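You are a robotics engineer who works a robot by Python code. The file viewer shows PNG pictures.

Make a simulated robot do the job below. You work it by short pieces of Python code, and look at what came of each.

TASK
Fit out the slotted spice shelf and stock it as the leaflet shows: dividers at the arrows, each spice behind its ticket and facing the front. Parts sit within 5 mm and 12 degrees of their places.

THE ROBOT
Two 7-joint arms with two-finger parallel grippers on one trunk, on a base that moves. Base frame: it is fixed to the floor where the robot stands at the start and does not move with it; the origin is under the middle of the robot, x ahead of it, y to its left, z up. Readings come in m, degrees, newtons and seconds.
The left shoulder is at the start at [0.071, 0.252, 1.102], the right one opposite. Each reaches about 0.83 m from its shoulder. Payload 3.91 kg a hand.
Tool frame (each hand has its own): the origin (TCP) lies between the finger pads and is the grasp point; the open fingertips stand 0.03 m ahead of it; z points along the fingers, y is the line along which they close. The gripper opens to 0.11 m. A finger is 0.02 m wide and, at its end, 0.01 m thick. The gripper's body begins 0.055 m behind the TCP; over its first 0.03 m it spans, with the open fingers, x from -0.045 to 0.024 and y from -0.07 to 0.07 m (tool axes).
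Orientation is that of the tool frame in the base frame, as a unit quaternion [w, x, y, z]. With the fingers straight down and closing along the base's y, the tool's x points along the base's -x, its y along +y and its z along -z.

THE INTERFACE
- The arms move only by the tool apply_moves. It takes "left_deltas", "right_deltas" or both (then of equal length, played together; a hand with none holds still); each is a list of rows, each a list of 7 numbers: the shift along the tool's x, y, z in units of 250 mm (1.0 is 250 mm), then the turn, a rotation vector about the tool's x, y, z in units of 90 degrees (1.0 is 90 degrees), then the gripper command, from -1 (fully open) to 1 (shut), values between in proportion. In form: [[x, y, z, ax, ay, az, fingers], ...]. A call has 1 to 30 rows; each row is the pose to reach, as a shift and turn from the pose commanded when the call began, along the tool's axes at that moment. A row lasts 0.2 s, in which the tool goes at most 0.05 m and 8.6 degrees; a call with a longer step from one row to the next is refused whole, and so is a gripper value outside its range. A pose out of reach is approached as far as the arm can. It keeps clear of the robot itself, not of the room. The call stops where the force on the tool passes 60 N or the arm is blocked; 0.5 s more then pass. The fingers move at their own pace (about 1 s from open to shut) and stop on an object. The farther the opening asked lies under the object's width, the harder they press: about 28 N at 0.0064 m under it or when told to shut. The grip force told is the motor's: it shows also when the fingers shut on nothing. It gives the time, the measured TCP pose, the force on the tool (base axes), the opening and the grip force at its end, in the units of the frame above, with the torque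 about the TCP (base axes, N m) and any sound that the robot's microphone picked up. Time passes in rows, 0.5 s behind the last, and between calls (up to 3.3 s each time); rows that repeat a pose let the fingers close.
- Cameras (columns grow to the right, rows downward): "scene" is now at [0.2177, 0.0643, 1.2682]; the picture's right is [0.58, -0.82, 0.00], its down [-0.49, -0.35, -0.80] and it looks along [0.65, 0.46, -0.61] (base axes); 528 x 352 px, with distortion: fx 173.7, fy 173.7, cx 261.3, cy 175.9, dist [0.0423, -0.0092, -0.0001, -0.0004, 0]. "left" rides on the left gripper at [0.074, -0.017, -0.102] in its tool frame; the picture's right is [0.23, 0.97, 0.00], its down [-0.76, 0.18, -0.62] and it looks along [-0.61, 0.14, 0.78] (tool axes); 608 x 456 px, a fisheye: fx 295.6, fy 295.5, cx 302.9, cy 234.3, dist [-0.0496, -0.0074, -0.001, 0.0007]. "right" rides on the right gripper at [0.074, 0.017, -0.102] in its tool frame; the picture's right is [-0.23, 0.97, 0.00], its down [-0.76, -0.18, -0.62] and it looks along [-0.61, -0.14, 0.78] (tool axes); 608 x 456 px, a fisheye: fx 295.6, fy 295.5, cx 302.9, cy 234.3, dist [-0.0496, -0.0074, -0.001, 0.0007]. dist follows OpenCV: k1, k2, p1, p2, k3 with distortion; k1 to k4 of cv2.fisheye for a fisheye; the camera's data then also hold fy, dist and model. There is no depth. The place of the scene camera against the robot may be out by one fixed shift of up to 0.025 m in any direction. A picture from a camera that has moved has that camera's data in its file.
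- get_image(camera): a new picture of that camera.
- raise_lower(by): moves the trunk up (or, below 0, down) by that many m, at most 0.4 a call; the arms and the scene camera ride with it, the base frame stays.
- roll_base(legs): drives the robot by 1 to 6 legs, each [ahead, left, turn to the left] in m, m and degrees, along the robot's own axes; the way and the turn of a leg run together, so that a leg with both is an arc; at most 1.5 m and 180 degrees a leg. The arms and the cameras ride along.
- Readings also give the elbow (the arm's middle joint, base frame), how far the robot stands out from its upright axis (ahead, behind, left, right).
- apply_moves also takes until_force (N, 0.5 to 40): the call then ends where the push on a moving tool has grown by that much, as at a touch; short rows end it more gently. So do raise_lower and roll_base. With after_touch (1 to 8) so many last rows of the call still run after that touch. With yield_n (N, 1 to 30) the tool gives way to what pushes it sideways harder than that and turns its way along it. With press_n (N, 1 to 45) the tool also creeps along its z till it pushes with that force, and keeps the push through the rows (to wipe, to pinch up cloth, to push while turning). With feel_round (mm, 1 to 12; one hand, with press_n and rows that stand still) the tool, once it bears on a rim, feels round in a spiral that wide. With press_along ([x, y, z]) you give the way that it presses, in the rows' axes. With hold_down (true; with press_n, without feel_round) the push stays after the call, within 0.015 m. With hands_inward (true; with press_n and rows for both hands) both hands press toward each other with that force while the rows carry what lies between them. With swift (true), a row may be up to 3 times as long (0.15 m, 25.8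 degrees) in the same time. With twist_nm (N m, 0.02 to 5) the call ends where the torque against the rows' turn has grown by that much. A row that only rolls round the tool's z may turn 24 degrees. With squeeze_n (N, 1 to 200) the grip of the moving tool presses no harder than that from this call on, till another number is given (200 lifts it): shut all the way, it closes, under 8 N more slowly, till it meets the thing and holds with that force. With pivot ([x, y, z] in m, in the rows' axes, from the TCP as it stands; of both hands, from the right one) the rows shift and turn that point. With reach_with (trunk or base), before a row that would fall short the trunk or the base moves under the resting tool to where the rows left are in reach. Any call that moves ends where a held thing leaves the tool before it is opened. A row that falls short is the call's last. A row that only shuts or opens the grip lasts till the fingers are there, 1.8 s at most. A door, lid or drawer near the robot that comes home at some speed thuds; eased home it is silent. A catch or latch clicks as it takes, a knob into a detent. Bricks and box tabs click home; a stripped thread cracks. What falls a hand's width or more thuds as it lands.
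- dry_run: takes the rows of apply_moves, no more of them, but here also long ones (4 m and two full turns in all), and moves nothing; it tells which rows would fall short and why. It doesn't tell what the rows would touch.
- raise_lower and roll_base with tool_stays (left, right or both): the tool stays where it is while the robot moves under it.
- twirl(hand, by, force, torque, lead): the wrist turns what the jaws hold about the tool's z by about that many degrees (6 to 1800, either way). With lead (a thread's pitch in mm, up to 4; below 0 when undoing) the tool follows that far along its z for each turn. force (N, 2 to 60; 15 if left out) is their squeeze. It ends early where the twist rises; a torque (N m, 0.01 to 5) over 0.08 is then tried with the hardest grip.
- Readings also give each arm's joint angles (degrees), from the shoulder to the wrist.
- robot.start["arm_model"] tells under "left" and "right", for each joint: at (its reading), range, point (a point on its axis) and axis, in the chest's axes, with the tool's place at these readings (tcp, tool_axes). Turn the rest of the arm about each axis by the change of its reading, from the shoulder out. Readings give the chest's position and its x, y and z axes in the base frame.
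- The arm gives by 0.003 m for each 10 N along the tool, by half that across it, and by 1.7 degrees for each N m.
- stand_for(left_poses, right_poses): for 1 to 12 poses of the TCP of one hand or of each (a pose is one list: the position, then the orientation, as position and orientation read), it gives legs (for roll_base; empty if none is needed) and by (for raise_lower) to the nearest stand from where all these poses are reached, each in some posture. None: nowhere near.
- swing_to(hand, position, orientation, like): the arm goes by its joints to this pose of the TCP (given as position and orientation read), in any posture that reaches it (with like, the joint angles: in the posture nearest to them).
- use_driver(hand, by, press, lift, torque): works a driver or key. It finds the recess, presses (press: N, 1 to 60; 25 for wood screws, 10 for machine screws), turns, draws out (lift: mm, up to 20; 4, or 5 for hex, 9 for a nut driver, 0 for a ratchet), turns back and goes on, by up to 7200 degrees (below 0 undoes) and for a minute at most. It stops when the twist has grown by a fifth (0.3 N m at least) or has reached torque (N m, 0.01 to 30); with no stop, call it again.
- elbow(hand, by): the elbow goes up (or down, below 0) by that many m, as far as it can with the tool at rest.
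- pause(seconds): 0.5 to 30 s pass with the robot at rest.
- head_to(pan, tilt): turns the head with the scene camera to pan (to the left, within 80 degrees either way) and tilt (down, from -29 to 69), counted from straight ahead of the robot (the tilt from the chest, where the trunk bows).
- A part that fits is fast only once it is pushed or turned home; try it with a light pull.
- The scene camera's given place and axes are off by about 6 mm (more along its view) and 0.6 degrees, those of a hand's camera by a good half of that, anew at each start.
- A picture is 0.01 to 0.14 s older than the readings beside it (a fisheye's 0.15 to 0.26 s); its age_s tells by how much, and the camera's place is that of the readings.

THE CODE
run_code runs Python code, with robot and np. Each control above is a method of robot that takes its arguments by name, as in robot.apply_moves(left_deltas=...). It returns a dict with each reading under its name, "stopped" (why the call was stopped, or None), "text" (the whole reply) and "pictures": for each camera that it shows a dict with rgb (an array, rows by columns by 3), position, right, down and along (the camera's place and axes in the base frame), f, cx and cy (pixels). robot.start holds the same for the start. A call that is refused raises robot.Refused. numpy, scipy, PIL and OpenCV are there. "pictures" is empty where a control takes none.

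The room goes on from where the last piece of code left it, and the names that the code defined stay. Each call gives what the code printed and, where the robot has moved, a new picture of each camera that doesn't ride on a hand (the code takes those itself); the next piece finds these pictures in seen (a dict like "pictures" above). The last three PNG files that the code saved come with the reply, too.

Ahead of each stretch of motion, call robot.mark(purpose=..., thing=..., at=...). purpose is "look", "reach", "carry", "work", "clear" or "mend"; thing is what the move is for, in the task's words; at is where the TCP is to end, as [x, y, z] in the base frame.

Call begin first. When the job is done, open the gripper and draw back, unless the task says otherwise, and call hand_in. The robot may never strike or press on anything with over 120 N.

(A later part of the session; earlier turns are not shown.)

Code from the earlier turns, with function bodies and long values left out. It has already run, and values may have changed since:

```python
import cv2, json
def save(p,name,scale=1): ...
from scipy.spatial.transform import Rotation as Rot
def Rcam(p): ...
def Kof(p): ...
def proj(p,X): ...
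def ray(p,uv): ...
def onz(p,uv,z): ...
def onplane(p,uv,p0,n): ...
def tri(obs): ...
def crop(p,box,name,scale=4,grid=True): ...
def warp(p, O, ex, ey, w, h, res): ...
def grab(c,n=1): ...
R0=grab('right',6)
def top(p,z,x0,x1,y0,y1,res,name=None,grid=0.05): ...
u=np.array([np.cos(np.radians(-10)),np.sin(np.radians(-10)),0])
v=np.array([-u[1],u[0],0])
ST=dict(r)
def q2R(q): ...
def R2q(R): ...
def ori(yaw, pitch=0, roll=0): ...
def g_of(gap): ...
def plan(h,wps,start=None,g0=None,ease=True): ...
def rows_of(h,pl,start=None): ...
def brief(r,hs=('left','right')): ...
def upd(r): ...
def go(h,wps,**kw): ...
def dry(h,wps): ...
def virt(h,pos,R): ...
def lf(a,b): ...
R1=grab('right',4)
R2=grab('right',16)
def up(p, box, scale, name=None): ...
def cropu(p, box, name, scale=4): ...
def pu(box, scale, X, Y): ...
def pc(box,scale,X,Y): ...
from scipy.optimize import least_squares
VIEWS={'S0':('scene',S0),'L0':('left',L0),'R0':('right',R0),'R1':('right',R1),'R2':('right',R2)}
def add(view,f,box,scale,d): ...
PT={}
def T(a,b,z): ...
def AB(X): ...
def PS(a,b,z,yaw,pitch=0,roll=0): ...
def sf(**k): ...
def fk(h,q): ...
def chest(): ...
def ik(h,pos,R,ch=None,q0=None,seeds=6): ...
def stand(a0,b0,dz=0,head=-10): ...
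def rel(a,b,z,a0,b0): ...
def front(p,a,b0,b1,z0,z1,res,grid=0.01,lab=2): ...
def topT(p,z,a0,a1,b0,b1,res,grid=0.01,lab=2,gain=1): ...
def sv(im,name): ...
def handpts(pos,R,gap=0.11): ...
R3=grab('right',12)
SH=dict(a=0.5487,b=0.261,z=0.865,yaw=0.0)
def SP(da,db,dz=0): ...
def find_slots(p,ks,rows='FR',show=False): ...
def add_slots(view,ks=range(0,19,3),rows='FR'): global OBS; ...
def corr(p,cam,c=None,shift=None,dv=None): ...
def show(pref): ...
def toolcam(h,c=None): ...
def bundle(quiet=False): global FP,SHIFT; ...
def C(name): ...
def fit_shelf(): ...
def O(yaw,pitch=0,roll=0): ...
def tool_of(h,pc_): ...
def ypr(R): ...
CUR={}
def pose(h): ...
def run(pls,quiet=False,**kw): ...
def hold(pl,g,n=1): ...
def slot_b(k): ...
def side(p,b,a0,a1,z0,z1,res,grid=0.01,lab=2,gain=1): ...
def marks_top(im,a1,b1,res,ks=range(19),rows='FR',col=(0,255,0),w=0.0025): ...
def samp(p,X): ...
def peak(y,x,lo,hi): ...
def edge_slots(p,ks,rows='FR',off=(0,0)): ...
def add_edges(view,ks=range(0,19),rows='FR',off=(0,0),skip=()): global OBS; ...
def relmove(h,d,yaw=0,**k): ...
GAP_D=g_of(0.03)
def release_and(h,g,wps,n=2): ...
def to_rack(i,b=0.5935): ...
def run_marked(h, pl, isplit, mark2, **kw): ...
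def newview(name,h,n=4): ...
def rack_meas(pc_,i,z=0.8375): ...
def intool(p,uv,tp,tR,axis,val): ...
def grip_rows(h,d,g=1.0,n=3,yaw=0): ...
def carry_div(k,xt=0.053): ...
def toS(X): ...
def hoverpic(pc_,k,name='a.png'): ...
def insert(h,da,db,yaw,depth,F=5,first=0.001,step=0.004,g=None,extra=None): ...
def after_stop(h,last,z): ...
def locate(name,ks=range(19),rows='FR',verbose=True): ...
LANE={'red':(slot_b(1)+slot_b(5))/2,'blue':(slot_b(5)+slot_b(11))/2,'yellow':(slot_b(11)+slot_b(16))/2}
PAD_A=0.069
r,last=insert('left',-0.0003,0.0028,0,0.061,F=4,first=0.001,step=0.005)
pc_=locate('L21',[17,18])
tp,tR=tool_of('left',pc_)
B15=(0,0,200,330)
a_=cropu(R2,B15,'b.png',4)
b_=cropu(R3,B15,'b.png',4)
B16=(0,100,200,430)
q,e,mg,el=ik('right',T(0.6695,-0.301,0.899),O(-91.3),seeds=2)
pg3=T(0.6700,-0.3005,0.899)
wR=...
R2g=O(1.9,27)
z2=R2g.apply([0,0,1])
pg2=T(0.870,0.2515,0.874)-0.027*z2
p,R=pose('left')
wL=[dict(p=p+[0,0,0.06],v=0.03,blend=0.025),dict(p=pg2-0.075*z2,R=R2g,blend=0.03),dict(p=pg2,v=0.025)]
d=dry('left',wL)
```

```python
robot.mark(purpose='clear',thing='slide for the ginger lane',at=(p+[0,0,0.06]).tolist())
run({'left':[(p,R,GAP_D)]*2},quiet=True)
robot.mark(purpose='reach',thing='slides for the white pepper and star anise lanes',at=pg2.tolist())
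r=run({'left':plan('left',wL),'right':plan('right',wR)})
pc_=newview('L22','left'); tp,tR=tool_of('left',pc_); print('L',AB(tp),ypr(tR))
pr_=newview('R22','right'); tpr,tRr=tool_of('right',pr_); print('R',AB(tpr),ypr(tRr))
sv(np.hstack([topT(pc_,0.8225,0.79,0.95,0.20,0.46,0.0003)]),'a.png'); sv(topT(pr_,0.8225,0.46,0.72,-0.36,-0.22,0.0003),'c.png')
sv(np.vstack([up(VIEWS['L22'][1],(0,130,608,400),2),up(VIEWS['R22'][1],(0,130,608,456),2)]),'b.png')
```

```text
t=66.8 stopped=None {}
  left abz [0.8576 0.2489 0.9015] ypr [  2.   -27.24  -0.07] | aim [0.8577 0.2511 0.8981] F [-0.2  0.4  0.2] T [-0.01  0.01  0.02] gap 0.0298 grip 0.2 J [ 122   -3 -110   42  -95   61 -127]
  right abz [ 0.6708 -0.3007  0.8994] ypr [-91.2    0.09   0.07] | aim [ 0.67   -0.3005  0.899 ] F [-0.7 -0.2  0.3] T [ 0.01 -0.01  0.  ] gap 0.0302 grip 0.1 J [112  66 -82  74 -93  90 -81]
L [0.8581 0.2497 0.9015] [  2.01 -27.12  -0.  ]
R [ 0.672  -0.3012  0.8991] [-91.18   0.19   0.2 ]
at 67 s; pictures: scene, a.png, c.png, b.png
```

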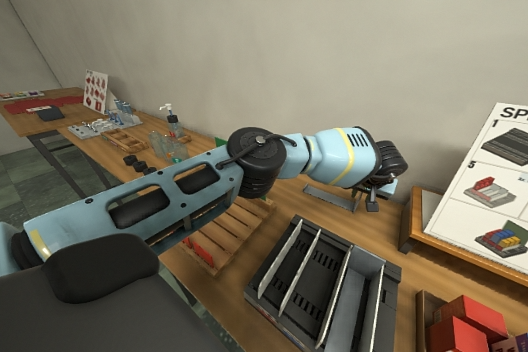

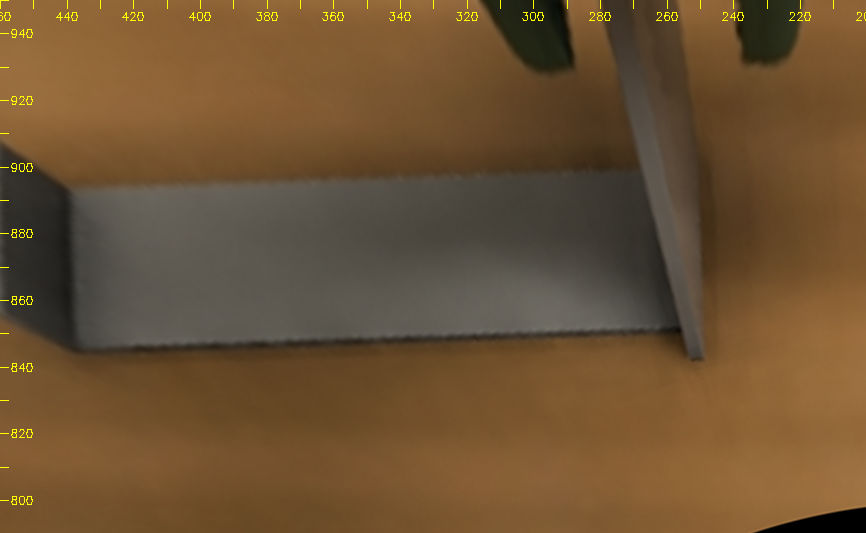

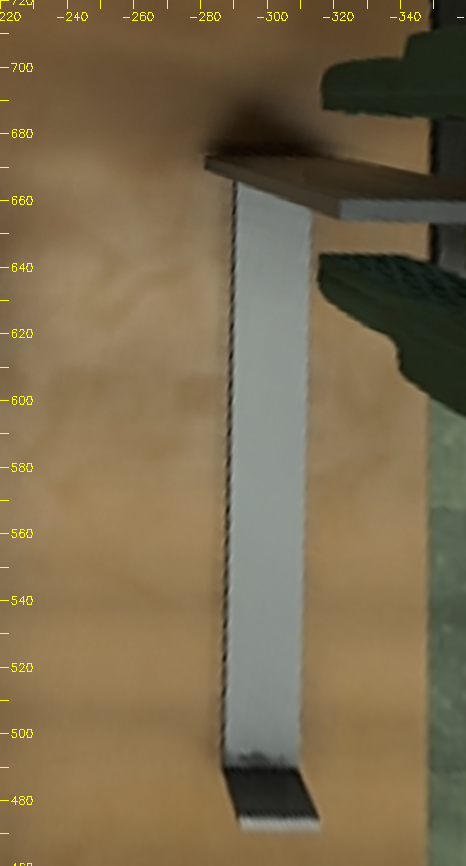

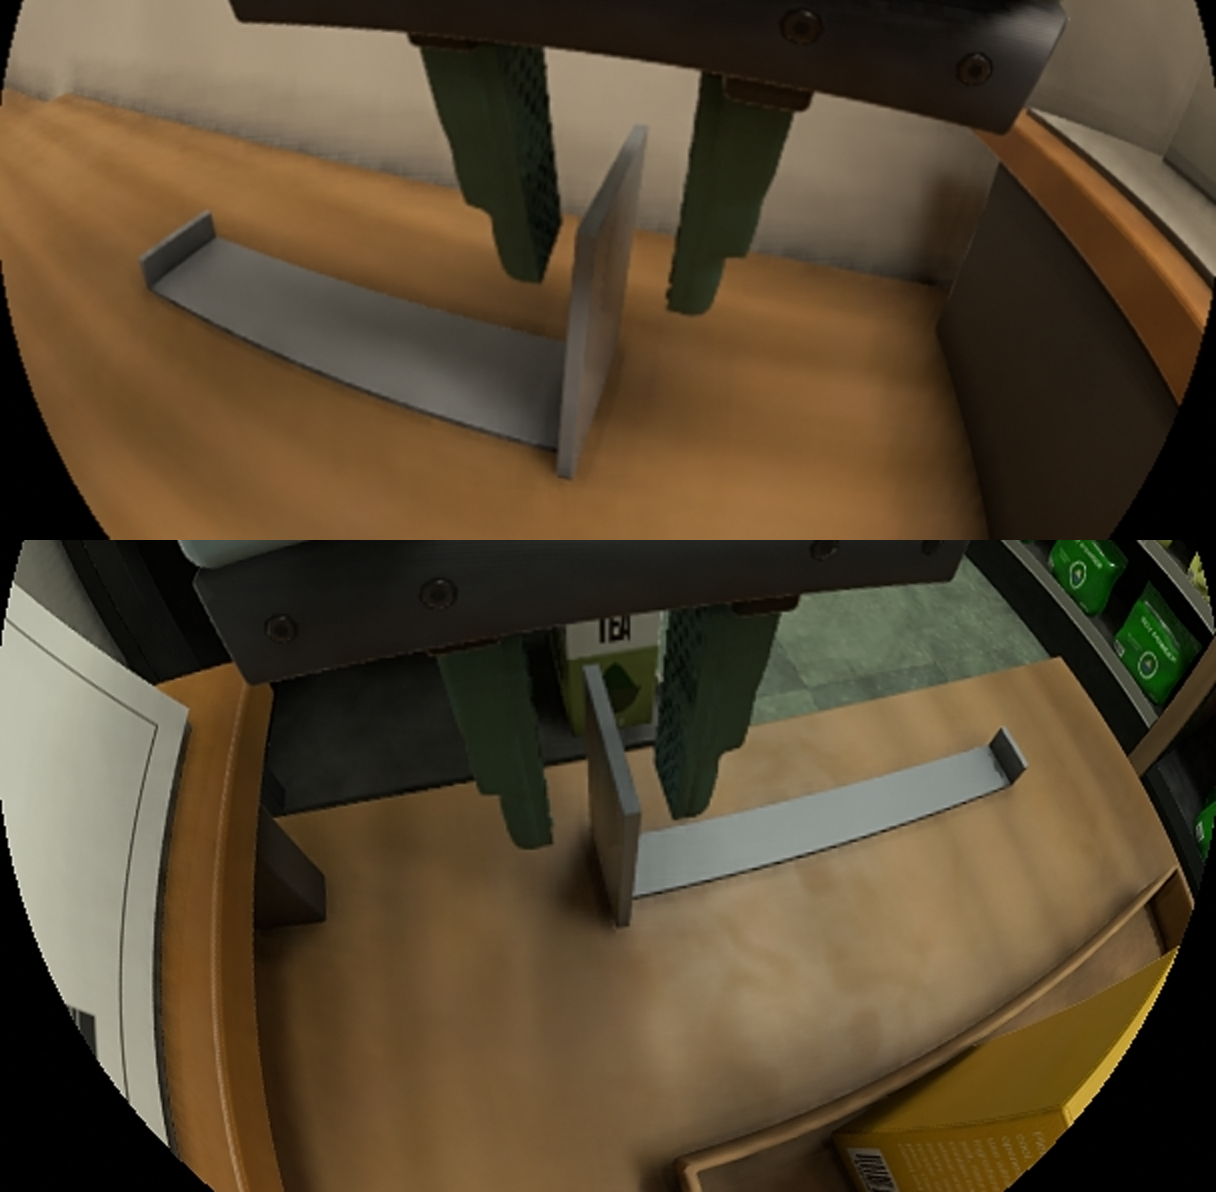

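```python
CUR['left']=(tp-[0,0,0.002],tR); CUR['right']=(tpr,tRr)
r=run({'left':grip_rows('left',(0,0.0017,0),yaw=-0.1),'right':grip_rows('right',(-0.0014,0,0))})
p,R=pose('left'); hov=SP(PAD_A,LANE['blue']-0.015,0.055+0.007+0.078)
wL=[dict(p=p+[0,0,0.10]-0.015*u,v=0.035,blend=0.04),dict(p=hov+[0,0,0.022],R=O(89.9,27),blend=0.02),dict(p=hov,v=0.02)]
pl=plan('left',wL)
# lowest clearance of the slide's underside over things on the way
sl=np.array([[x,y,0] for x in(-0.024,0.024) for y in np.linspace(0,0.186,8)]+[[x,0,0] for x in(-.033,.033)])
Rw=Rot.from_euler('z',-10+1.9,degrees=True); loc=R.inv().apply(Rw.apply(sl)+T(0.873,0.2514,0.8205)-p)
for q in pl: X=AB(q[0]+q[1].apply(loc)); print(np.round([X[:,0].min(),X[:,1].min(),X[:,1].max(),X[:,2].min()],3),end=' ')
d=dry('left',wL)
```

```text
t=67.5 stopped=None {}
  left abz [0.8583 0.2498 0.9017] ypr [  2.   -27.13  -0.07] | aim [0.8581 0.2514 0.8995] F [-0.6 -0.3 -0.4] T [ 0.02 -0.01  0.01] gap 0.0034 grip 27.9 J [ 122   -3 -110   42  -95   61 -127]
  right abz [ 0.6689 -0.2993  0.8991] ypr [-91.2    0.09   0.07] | aim [ 0.6706 -0.3012  0.8991] F [-0.2  0.2 -0.2] T [0.01 0.01 0.02] gap 0.0031 grip 28.0 J [112  66 -82  75 -93  90 -80]
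[0.837 0.25  0.438 0.839] [0.832 0.25  0.438 0.874] [0.815 0.25  0.44  0.908] [0.767 0.248 0.442 0.923] [0.721 0.246 0.44  0.927] [0.677 0.244 0.435 0.93 ] [0.635 0.242 0.426 0.933] [0.596 0.241 0.414 0.936] [0.559 0.24  0.399 0.939] [0.524 0.239 0.381 0.942] [0.494 0.238 0.36  0.945] [0.466 0.238 0.338 0.948] [0.442 0.238 0.314 0.951] [0.427 0.238 0.304 0.94 ] [0.427 0.238 0.304 0.931] 15 rows: every row is in reach
at 68 s; pictures: scene
```

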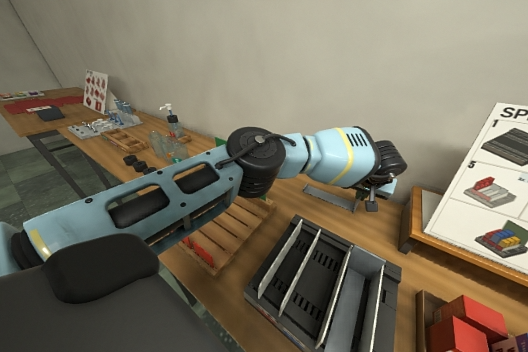

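```python
wL=[dict(p=p+[0,0,0.125]-0.025*u,v=0.04,blend=0.04),dict(p=hov+[0,0,0.025],R=O(89.9,27),blend=0.02),dict(p=hov,v=0.02)]
d=dry('left',wL)
if 'every' in d['text']:
    robot.mark(purpose='carry',thing='slide for the white pepper lane',at=(hov-[0,0,0.062]).tolist())
    r=go('left',wL)
    pc_=newview('L23','left',6); up(VIEWS['L23'][1],(0,130,608,456),2.4,'b.png')
    tp,tR=tool_of('left',pc_); print('tool in shelf frame (unrefined)',toS(tp)*1000,ypr(tR),AB(pc_['position']))
    sv(topT(pc_,SH['z']+0.055,0.40,0.68,0.14,0.40,0.00025,gain=1.3),'a.png')
    ps_=newview('S23','scene',8); print(AB(ps_['position'])); sv(topT(ps_,SH['z']+0.055,0.40,0.68,0.14,0.40,0.0003,gain=1.3),'c.png')
```

```text
16 rows: every row is in reach
t=71.1 stopped=None {}
  left abz [0.6127 0.2551 1.0098] ypr [ 89.92 -26.83  -0.01] | aim [0.6122 0.2567 1.0104] F [ 0.1 -0.2 -1.2] T [-0.02 -0.   -0.02] gap 0.0034 grip 28.1 J [ 144    0 -109   82  -69  102  -15]
tool in shelf frame (unrefined) [ 71.0773  -3.9689 138.936 ] [ 89.92 -26.79   0.04] [0.6308 0.1441 1.0655]
[0.3299 0.275  1.2803]
at 71 s; pictures: scene, b.png, a.png, c.png
```

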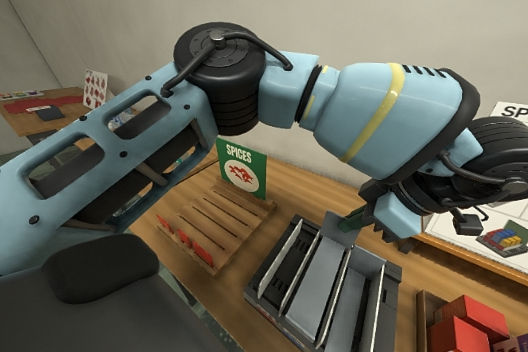

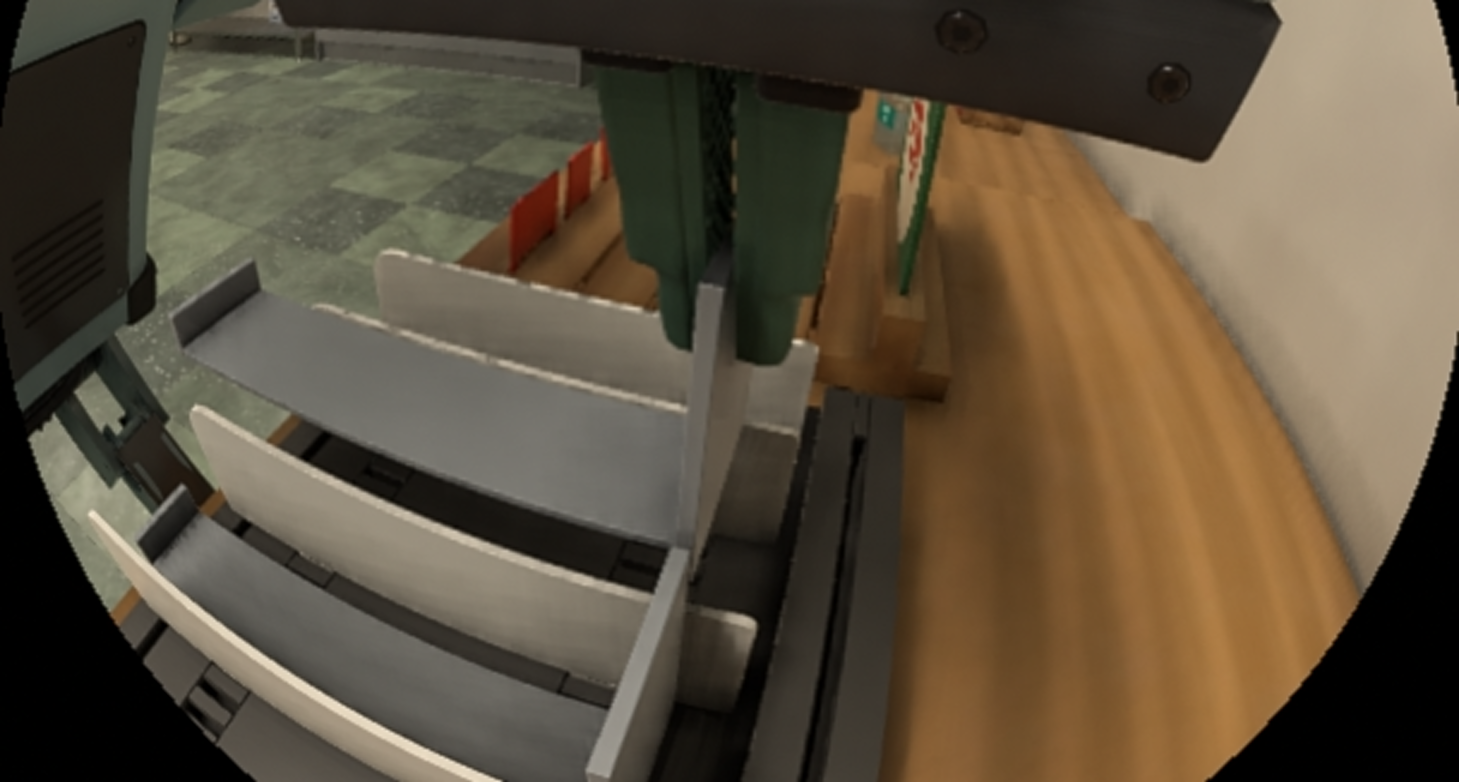

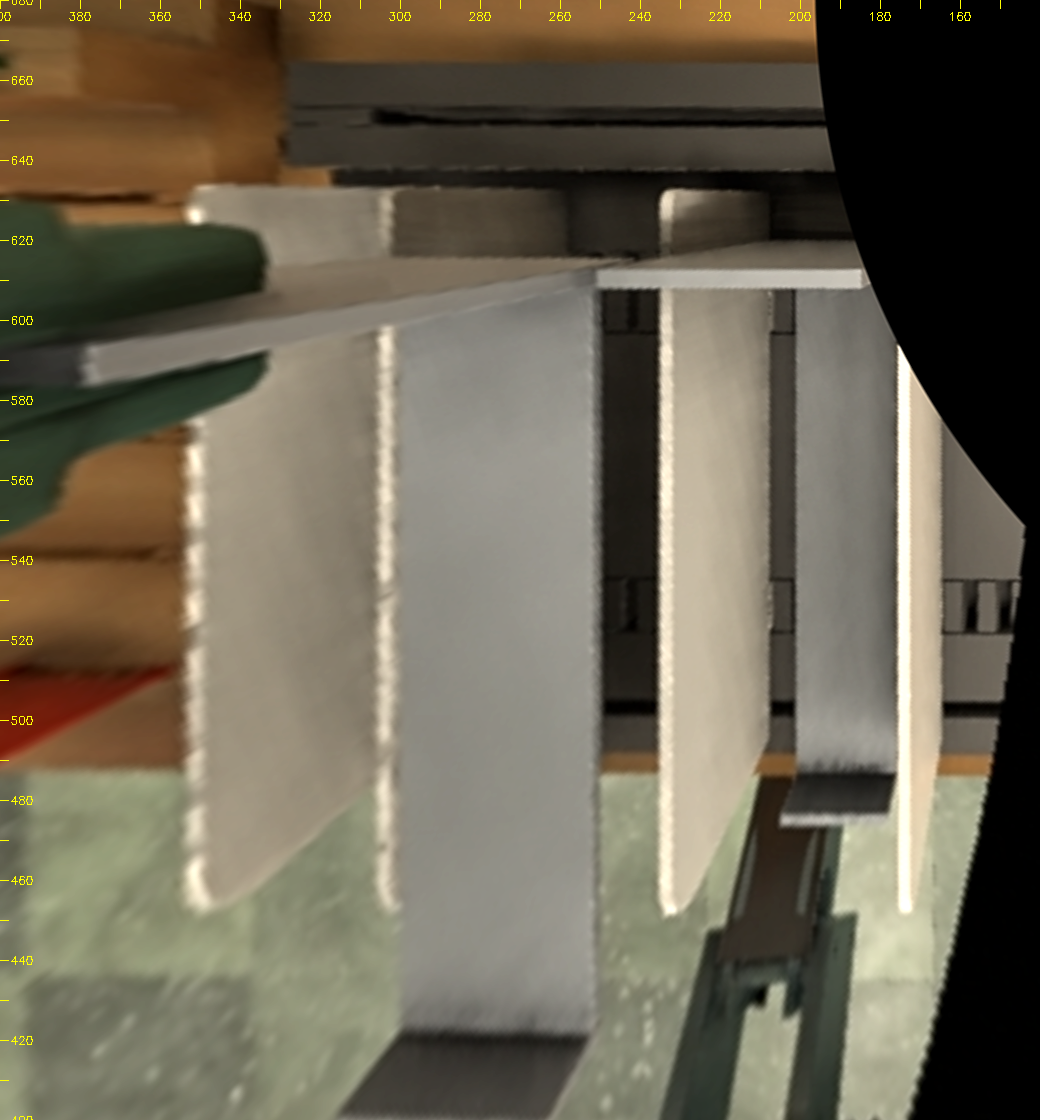

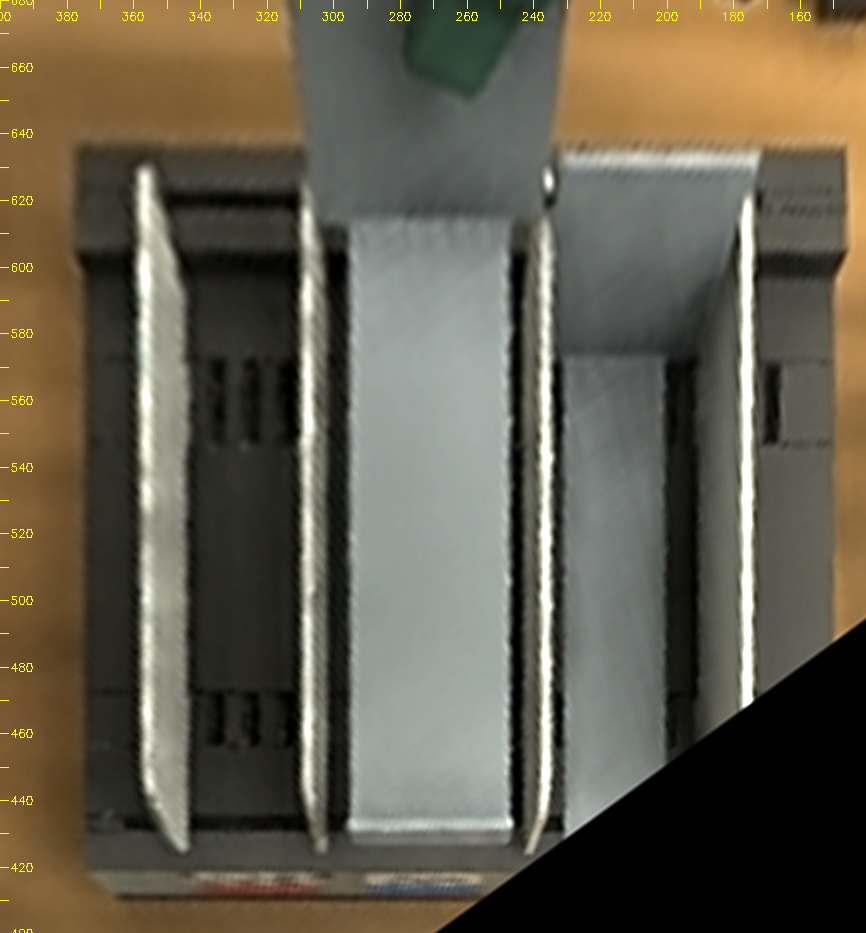

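```python
r,last=insert('left',0.0003,0.0010,0,0.065,F=4,first=0.002,step=0.005)
pc_=newview('L24','left',4); tp,tR=tool_of('left',pc_); print('tool in shelf frame (unrefined)',toS(tp)*1000,ypr(tR))
up(VIEWS['L24'][1],(0,130,608,456),2,'b.png')
ps_=newview('S24','scene',8); sv(topT(ps_,SH['z']+0.002,0.40,0.68,0.14,0.40,0.0003,gain=1.3),'c.png')
```

```text
t=74.5 stopped=stopped in row 14 (left hand): the force on the tool changed by as much as was asked; the commanded pose now lies on the row's line, as far along as the tool got {'stopped in row 14 (left hand)': "the force on the tool changed by as much as was asked; the commanded pose now lies on the row's line, as far along as the tool got"}
  left abz [0.6122 0.2575 0.9521] ypr [ 89.82 -26.85   0.01] | aim [0.6125 0.2577 0.9454] F [ 1.1 -0.5  0.7] T [ 0.04 -0.03  0.01] gap 0.0034 grip 27.6 J [ 140    0 -113   84  -72   97  -13]
went down by reading 0.0583
tool in shelf frame (unrefined) [70.0427 -1.3605 81.5416] [ 89.89 -26.85   0.  ]
at 74 s; pictures: scene, b.png, c.png
```

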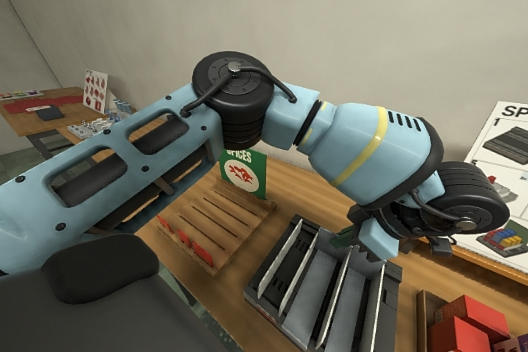

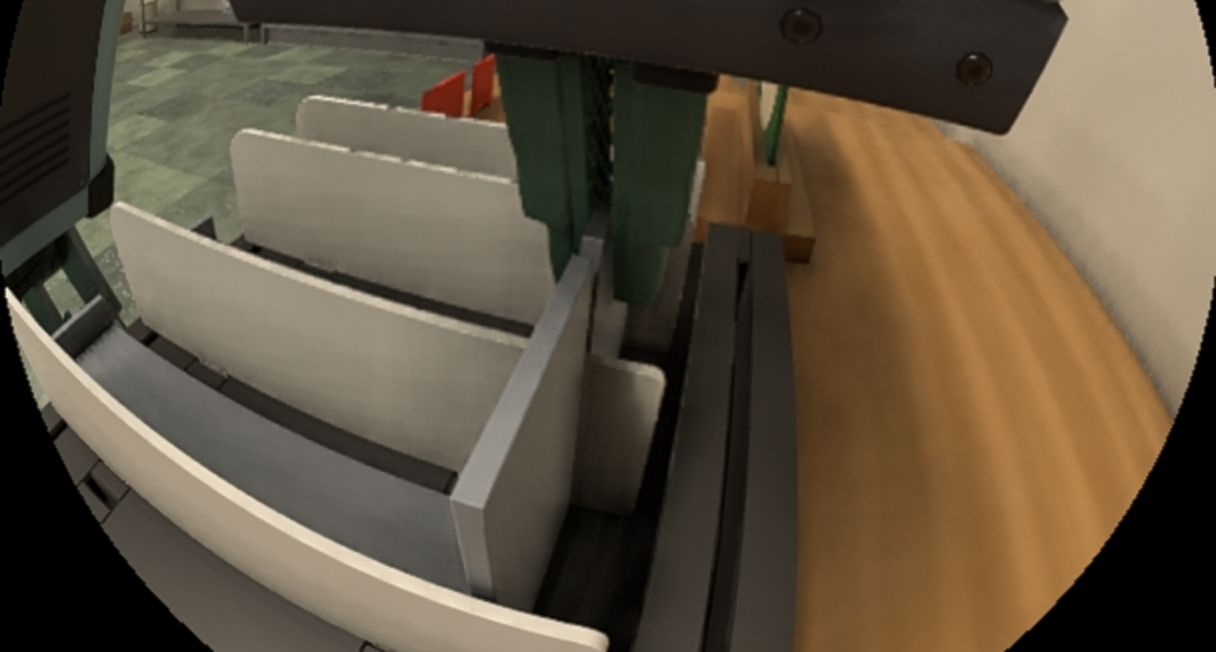

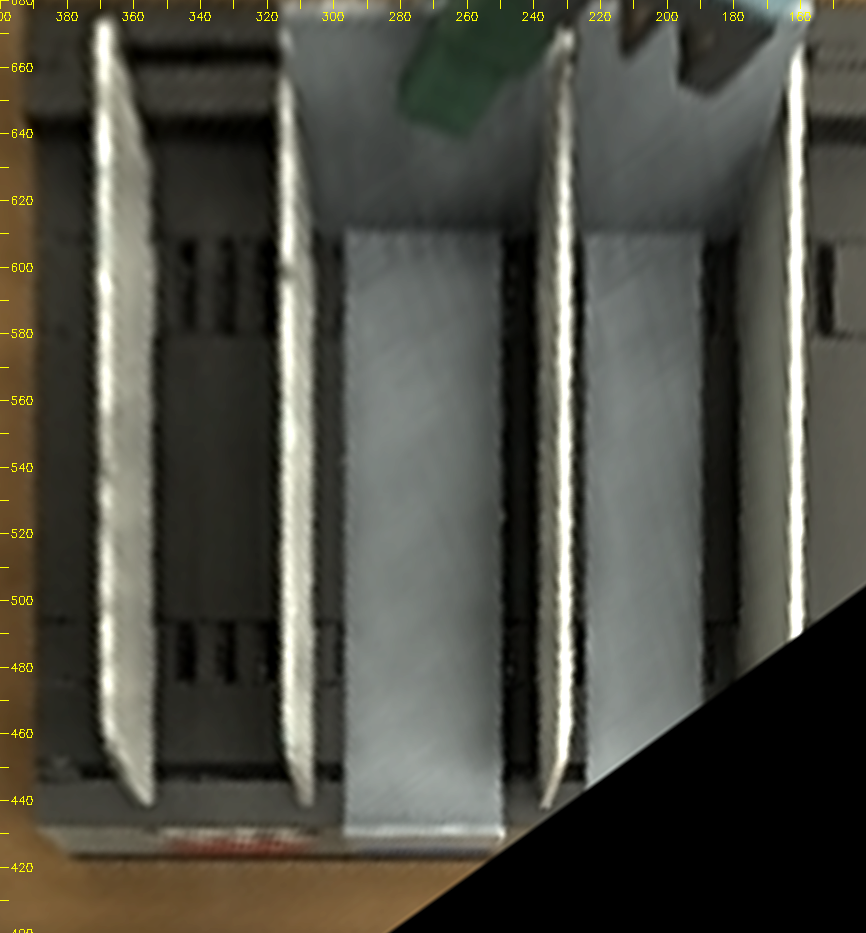

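```python
after_stop('left',last,0.951); p,R=pose('left'); p=p-0.0009*v
run({'left':[(p,R,1.0)]+[(p,R,GAP_D)]*2},quiet=True)
FA_=0.4355; ZS=0.889
pgs=T(FA_,0.686,ZS)
wL=[dict(p=p+[0,0,0.055]-0.01*v,v=0.03,blend=0.025),dict(p=pgs+[0,0,0.085],R=O(90),blend=0.04),dict(p=pgs,v=0.025)]
pr,Rr=pose('right'); hovR=SP(PAD_A,LANE['red'],0.055+0.007+0.079)
wR=[dict(p=pr+[0,0,0.175],v=0.04,blend=0.035),dict(p=hovR+[0,0,0.052],R=O(-90.1),blend=0.02),dict(p=hovR,v=0.025)]
plL=plan('left',wL); plR=plan('right',wR); print(len(plL),len(plR))
n=max(len(plL),len(plR)); pad=lambda pl:pl+[pl[-1]]*(n-len(pl))
d=robot.dry_run(left_deltas=rows_of('left',pad(plL)),right_deltas=rows_of('right',pad(plR))); print(d['text'])
print([np.round(AB(q[0]),3).tolist() for q in plR[3:8]+plR[-7:]])
if 'every' in d['text']:
    robot.mark(purpose='carry',thing='slide for the star anise lane',at=SP(PAD_A,LANE['red'],0.079).tolist())
    r=run({'left':plL,'right':plR})
    pr_=newview('R25','right',6); tpr,tRr=tool_of('right',pr_); print('R in shelf frame (unrefined)',toS(tpr)*1000,ypr(tRr),AB(pr_['position']))
    sv(topT(pr_,SH['z']+0.055,0.40,0.68,0.20,0.42,0.00025,gain=1.3),'a.png')
    ps_=newview('S25','scene',8); sv(topT(ps_,SH['z']+0.055,0.40,0.68,0.14,0.40,0.0003,gain=1.3),'c.png')
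```

```text
16 21
every row is in reach
[[0.671, -0.301, 1.041], [0.669, -0.279, 1.072], [0.664, -0.234, 1.073], [0.66, -0.19, 1.072], [0.656, -0.145, 1.071], [0.627, 0.169, 1.066], [0.623, 0.213, 1.065], [0.619, 0.258, 1.065], [0.615, 0.303, 1.064], [0.612, 0.331, 1.048], [0.612, 0.332, 1.023], [0.612, 0.332, 1.011]]
t=80.0 stopped=None {}
  left abz [0.4367 0.6857 0.8923] ypr [89.86 -0.09 -0.07] | aim [0.4355 0.686  0.889 ] F [-0.3 -0.2 -0.5] T [-0.02 -0.    0.03] gap 0.0301 grip 0.1 J [ 138  104 -112  132  -96   91  -60]
  right abz [0.6097 0.335  1.0109] ypr [-90.14   0.     0.  ] | aim [0.6123 0.3317 1.0114] F [ 0.4  0.5 -0.9] T [ 0.01 -0.02  0.02] gap 0.0031 grip 28.2 J [130  -6 -87  72 -80  95 -11]
R in shelf frame (unrefined) [ 68.7838  72.6982 141.2501] [-90.26   0.02   0.1 ] [0.6294 0.4105 1.1185]
at 80 s; pictures: scene, a.png, c.png
```

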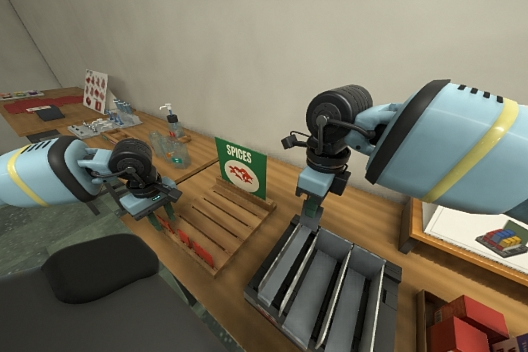

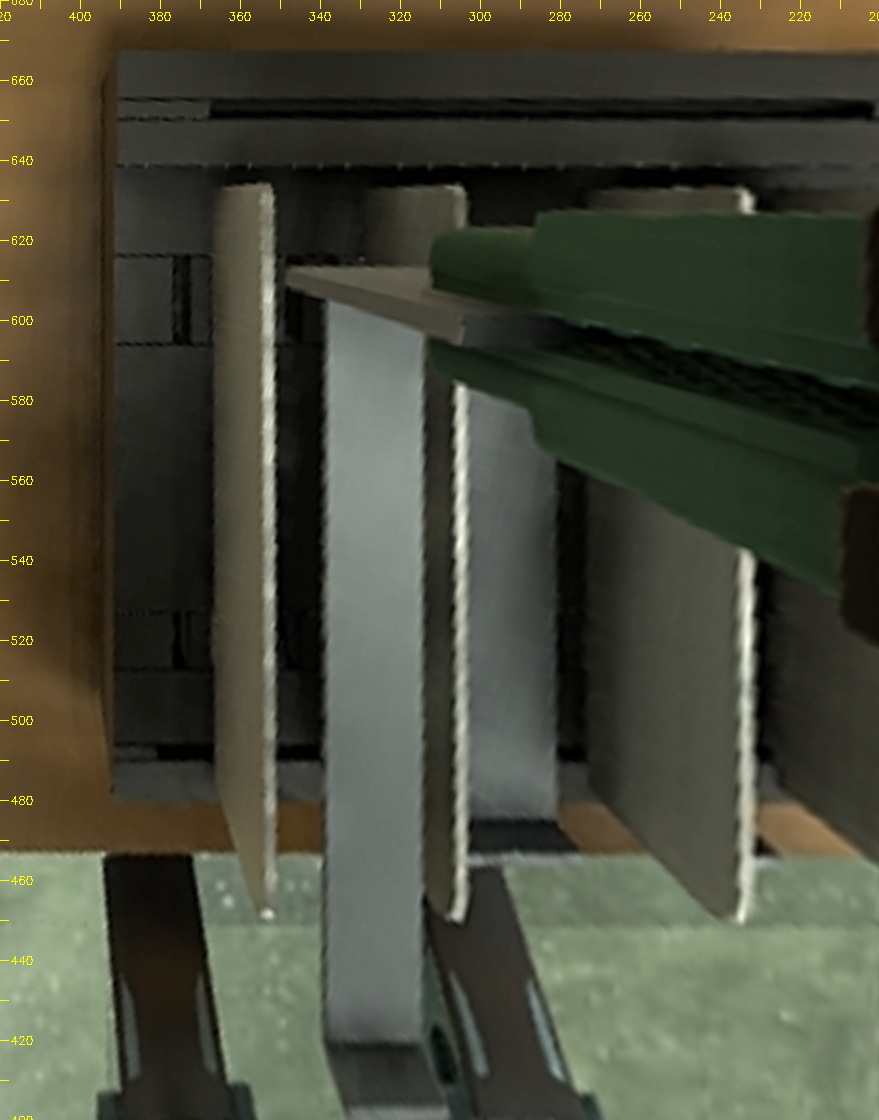

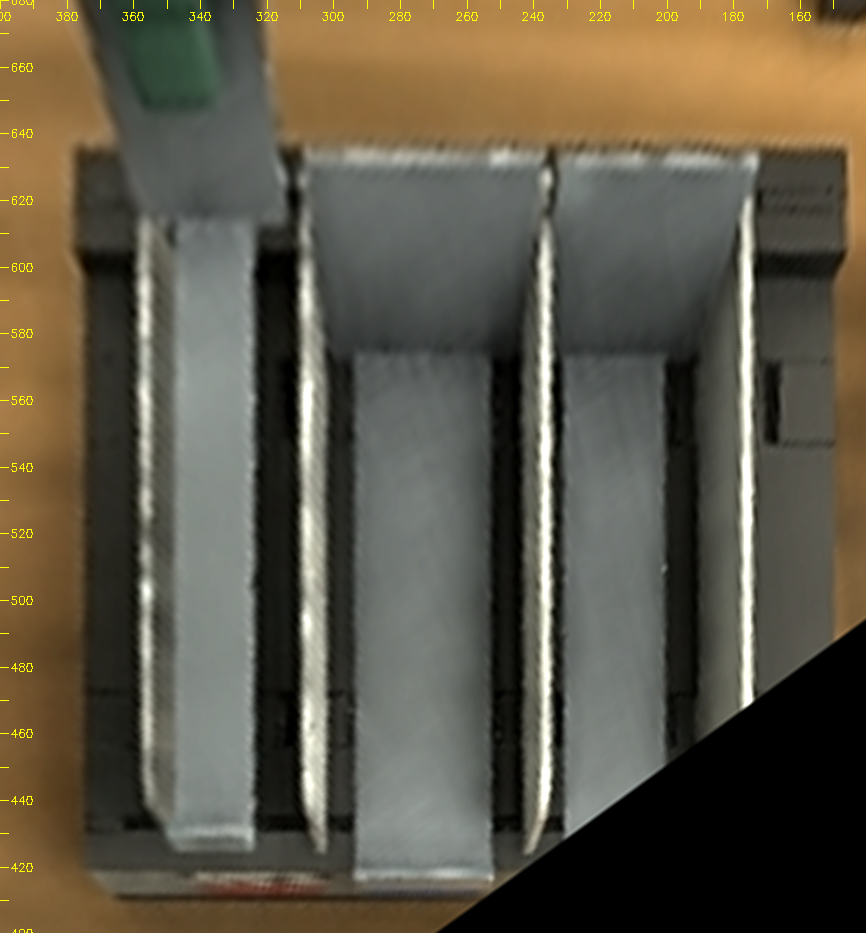

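```python
r,lastR=insert('right',0.0025,-0.0017,0,0.066,F=4,first=0.002,step=0.005)
pr_=newview('R26','right',4); tpr,tRr=tool_of('right',pr_); print('R in shelf frame (unrefined)',toS(tpr)*1000,ypr(tRr))
ps_=newview('S26','scene',8); sv(topT(ps_,SH['z']+0.002,0.40,0.68,0.14,0.40,0.0003,gain=1.3),'c.png')
pc_=newview('L26','left',4); tp,tR=tool_of('left',pc_); print('L',AB(tp),ypr(tR),AB(pc_['position']))
sv(topT(pc_,0.8375,0.40,0.50,0.58,0.76,0.00015,gain=1.4),'a.png'); up(VIEWS['L26'][1],(100,130,500,456),3,'b.png')
```

```text
t=83.4 stopped=stopped in row 14 (right hand): the force on the tool changed by as much as was asked; the commanded pose now lies on the row's line, as far along as the tool got {'stopped in row 14 (right hand)': "the force on the tool changed by as much as was asked; the commanded pose now lies on the row's line, as far along as the tool got"}
  right abz [0.6116 0.3319 0.9489] ypr [-90.07   0.09   0.07] | aim [0.6148 0.33   0.9454] F [-0.7  0.4  0.3] T [ 0.   -0.01  0.  ] gap 0.0031 grip 27.8 J [126  -5 -93  75 -83  89 -10]
went down by reading 0.0625
R in shelf frame (unrefined) [70.3204 69.7757 79.5028] [-90.27   0.15   0.03]
L [0.4368 0.6853 0.8912] [89.85 -0.12  0.12] [0.4535 0.6108 0.9915]
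at 83 s; pictures: scene, c.png, a.png, b.png
```

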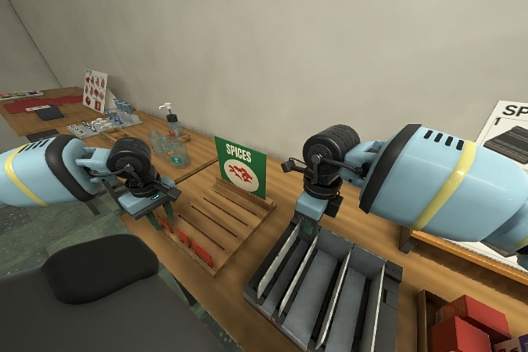

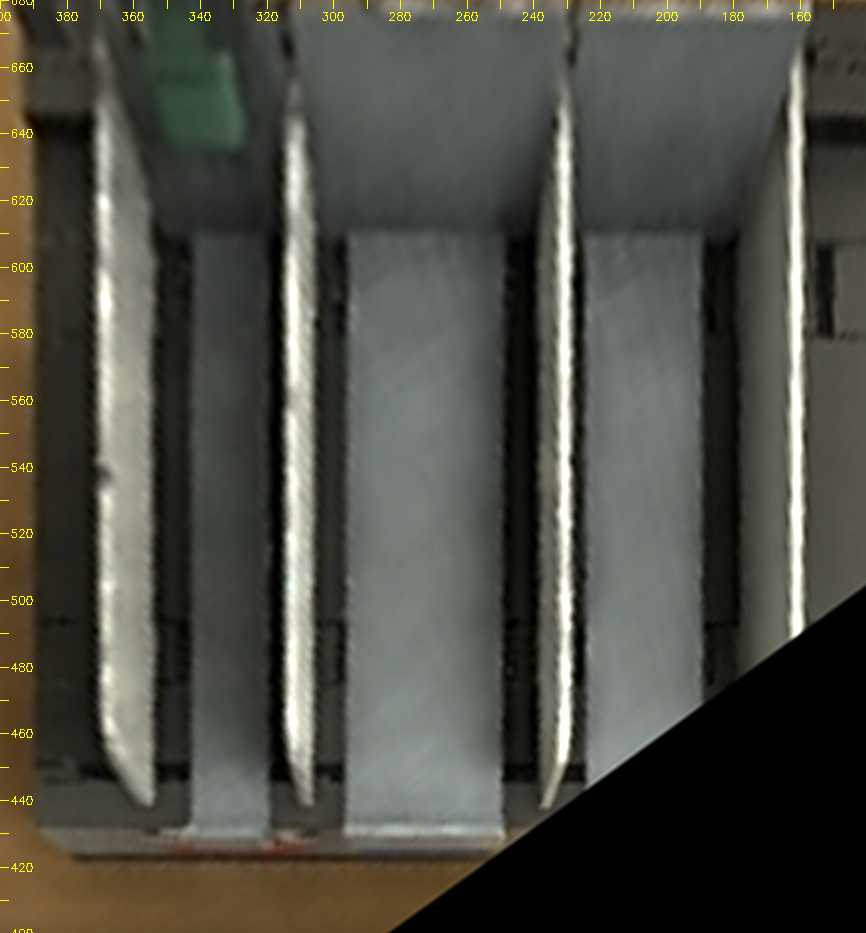

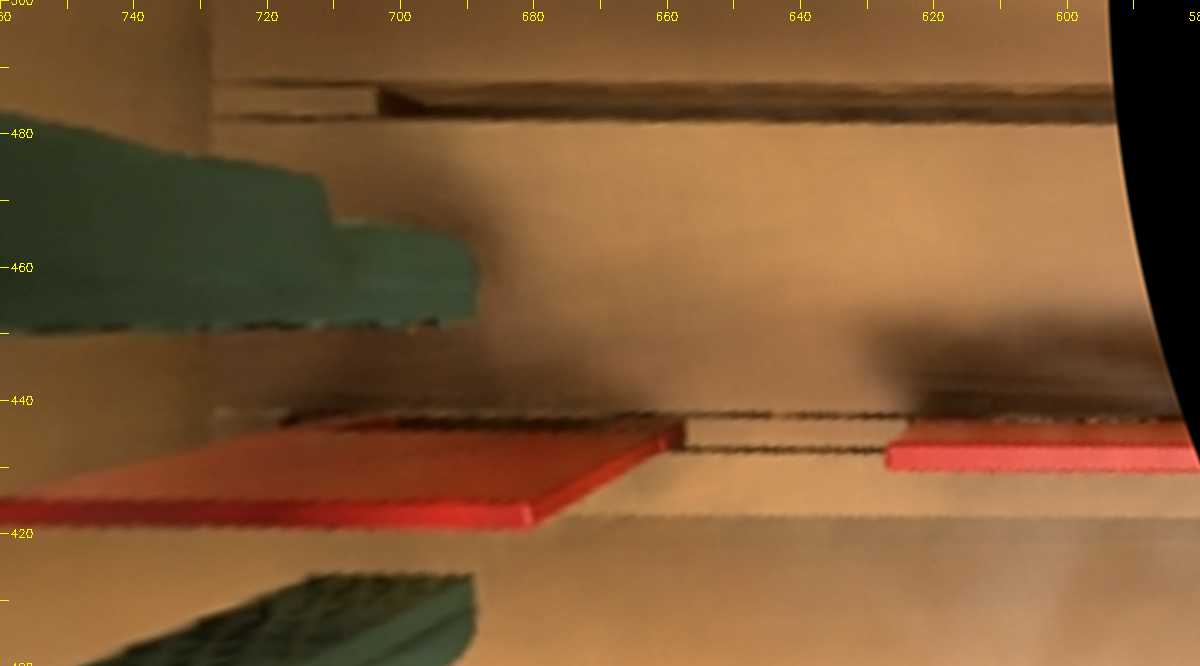

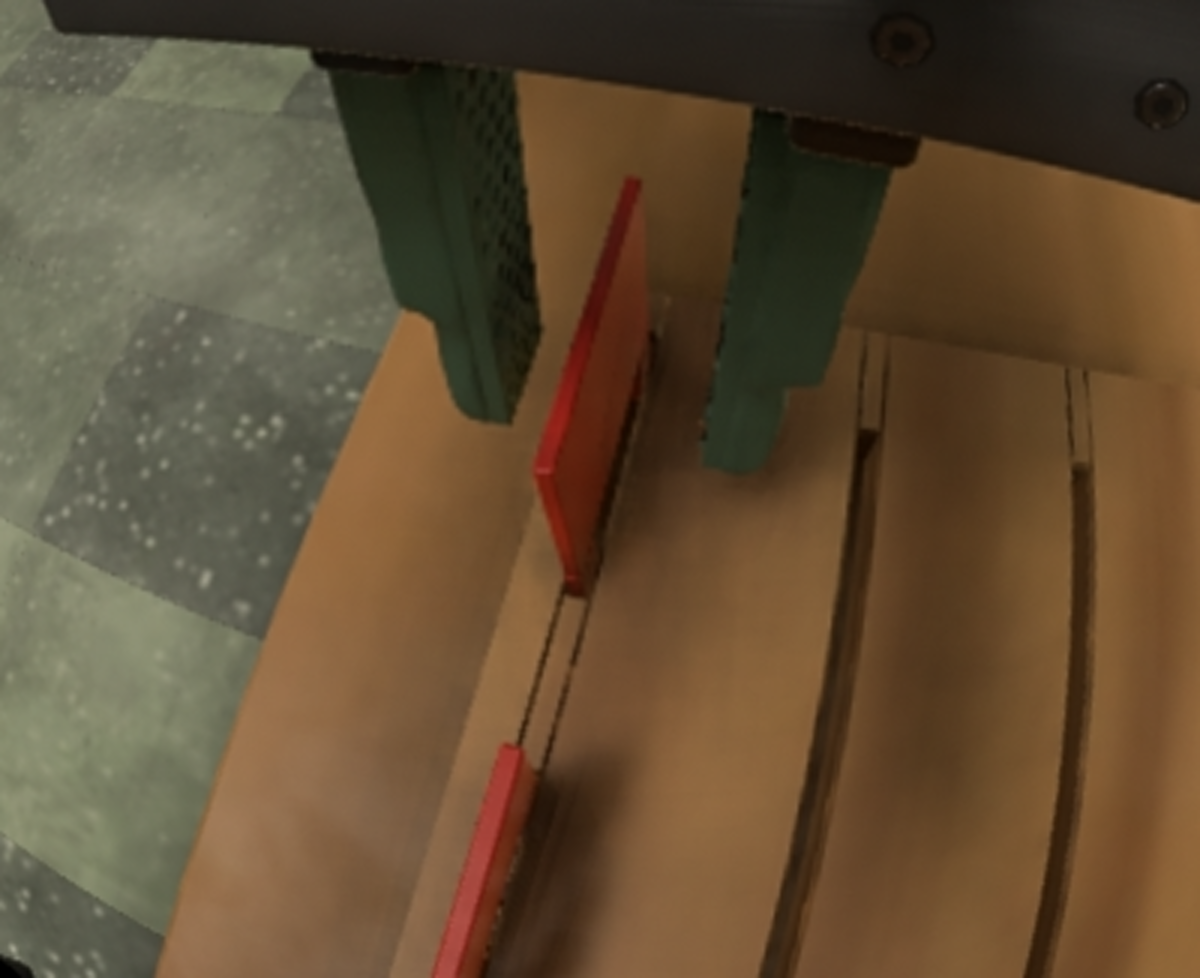

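```python
BOX={}
DIM={'r':(0.05,0.04,0.095),'y':(0.05,0.05,0.11),'b':(0.05,0.06,0.14)}   # depth (label normal), width, height
FACE={'rA':180,'rB':-90,'rC':-90,'yA':90,'yB':135,'yC':180,'bA':90,'bB':90,'bC':100}  # rough direction of the label in the table frame
def fit_box(n):
    P_=np.array([AB(PT[k]) for k in PT if k.startswith(n+'_') and not k.endswith('b')]); d,w,h=DIM[n[0]]
    def corners(x):
        c,s=np.cos(np.radians(x[2])),np.sin(np.radians(x[2])); return np.array([[x[0]+c*i*d/2-s*j*w/2,x[1]+s*i*d/2+c*j*w/2] for i,j in((1,1),(1,-1),(-1,-1),(-1,1))])
    f=lambda x:np.concatenate([min((p[:2]-q for q in corners(x)),key=np.linalg.norm) for p in P_])
    c0=(P_[:,:2].max(0)+P_[:,:2].min(0))/2
    s=least_squares(f,[*c0,FACE[n]],x_scale=[.001,.001,1]); BOX[n]=dict(a=s.x[0],b=s.x[1],face=s.x[2],top=P_[:,2].mean(),corners=corners(s.x))
    print(n,len(P_),np.round(s.x,4),'top %.4f rms %.1f'%(P_[:,2].mean(),1000*s.fun.std()))
for n in FACE: fit_box(n)
tc=toolcam('right'); im=warp(corr(dict(virt('right',np.zeros(3),Rot.identity()),rgb=VIEWS['R22'][1]['rgb']),'right'),[0.0097,0.06,-0.06],[0,-1,0],[0,0,1],0.12,0.095,0.00012)
im=np.clip(im*1.8,0,255).astype(np.uint8)
for k in range(-5,6): j=int((0.06-k*0.01)/0.00012); cv2.line(im,(j,0),(j,800),(255,255,0),1) if abs(k) in(0,) else cv2.line(im,(j,770),(j,790),(255,255,0),1); cv2.putText(im,str(k*10),(j-10,765),0,0.4,(255,255,0),1)
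for k in range(-5,4): i=int((0.06+k*0.01)/0.00012); cv2.line(im,(0,i),(15,i),(255,255,0),1); cv2.putText(im,str(k*10),(18,i+4),0,0.4,(255,255,0),1)
sv(im,'a.png')
def layout(extra=(),name='b.png',skip=()):
    im=np.full((900,1000,3),255,np.uint8); f=lambda q:(int((0.11-q[1])*3000),int((0.71-q[0])*3000))
    for n,B in BOX.items():
        if n in skip: continue
        cv2.fillPoly(im,[np.array([f(q) for q in B['corners']])],{'r':(220,80,70),'y':(230,200,50),'b':(90,120,220)}[n[0]])
        cv2.line(im,f(B['corners'][0]),f(B['corners'][1]),(0,0,0),4); cv2.putText(im,n,f((B['a'],B['b'])),0,0.7,(0,0,0),2)
    for poly in extra: cv2.polylines(im,[np.array([f(q) for q in poly])],True,(0,130,0),2)
    sv(im,name)
layout()
```

```text
rA 4 [  0.5749   0.052  179.6629] top 0.9189 rms 0.5
rB 4 [  0.6326   0.0284 -90.8416] top 0.9188 rms 1.2
rC 3 [  0.647   -0.0998 -95.5043] top 0.9174 rms 0.2
yA 4 [ 0.5034  0.0182 88.5127] top 0.9338 rms 0.5
yB 4 [  0.4806  -0.1355 116.7405] top 0.9335 rms 0.6
yC 4 [  0.6016  -0.1687 186.3323] top 0.9323 rms 1.4
bA 4 [ 0.4876 -0.0534 95.1459] top 0.9634 rms 0.6
bB 4 [ 0.5711 -0.0099 88.0084] top 0.9636 rms 0.4
bC 4 [  0.5685  -0.0919 103.7573] top 0.9626 rms 0.9
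at 83 s; pictures: a.png, b.png
```

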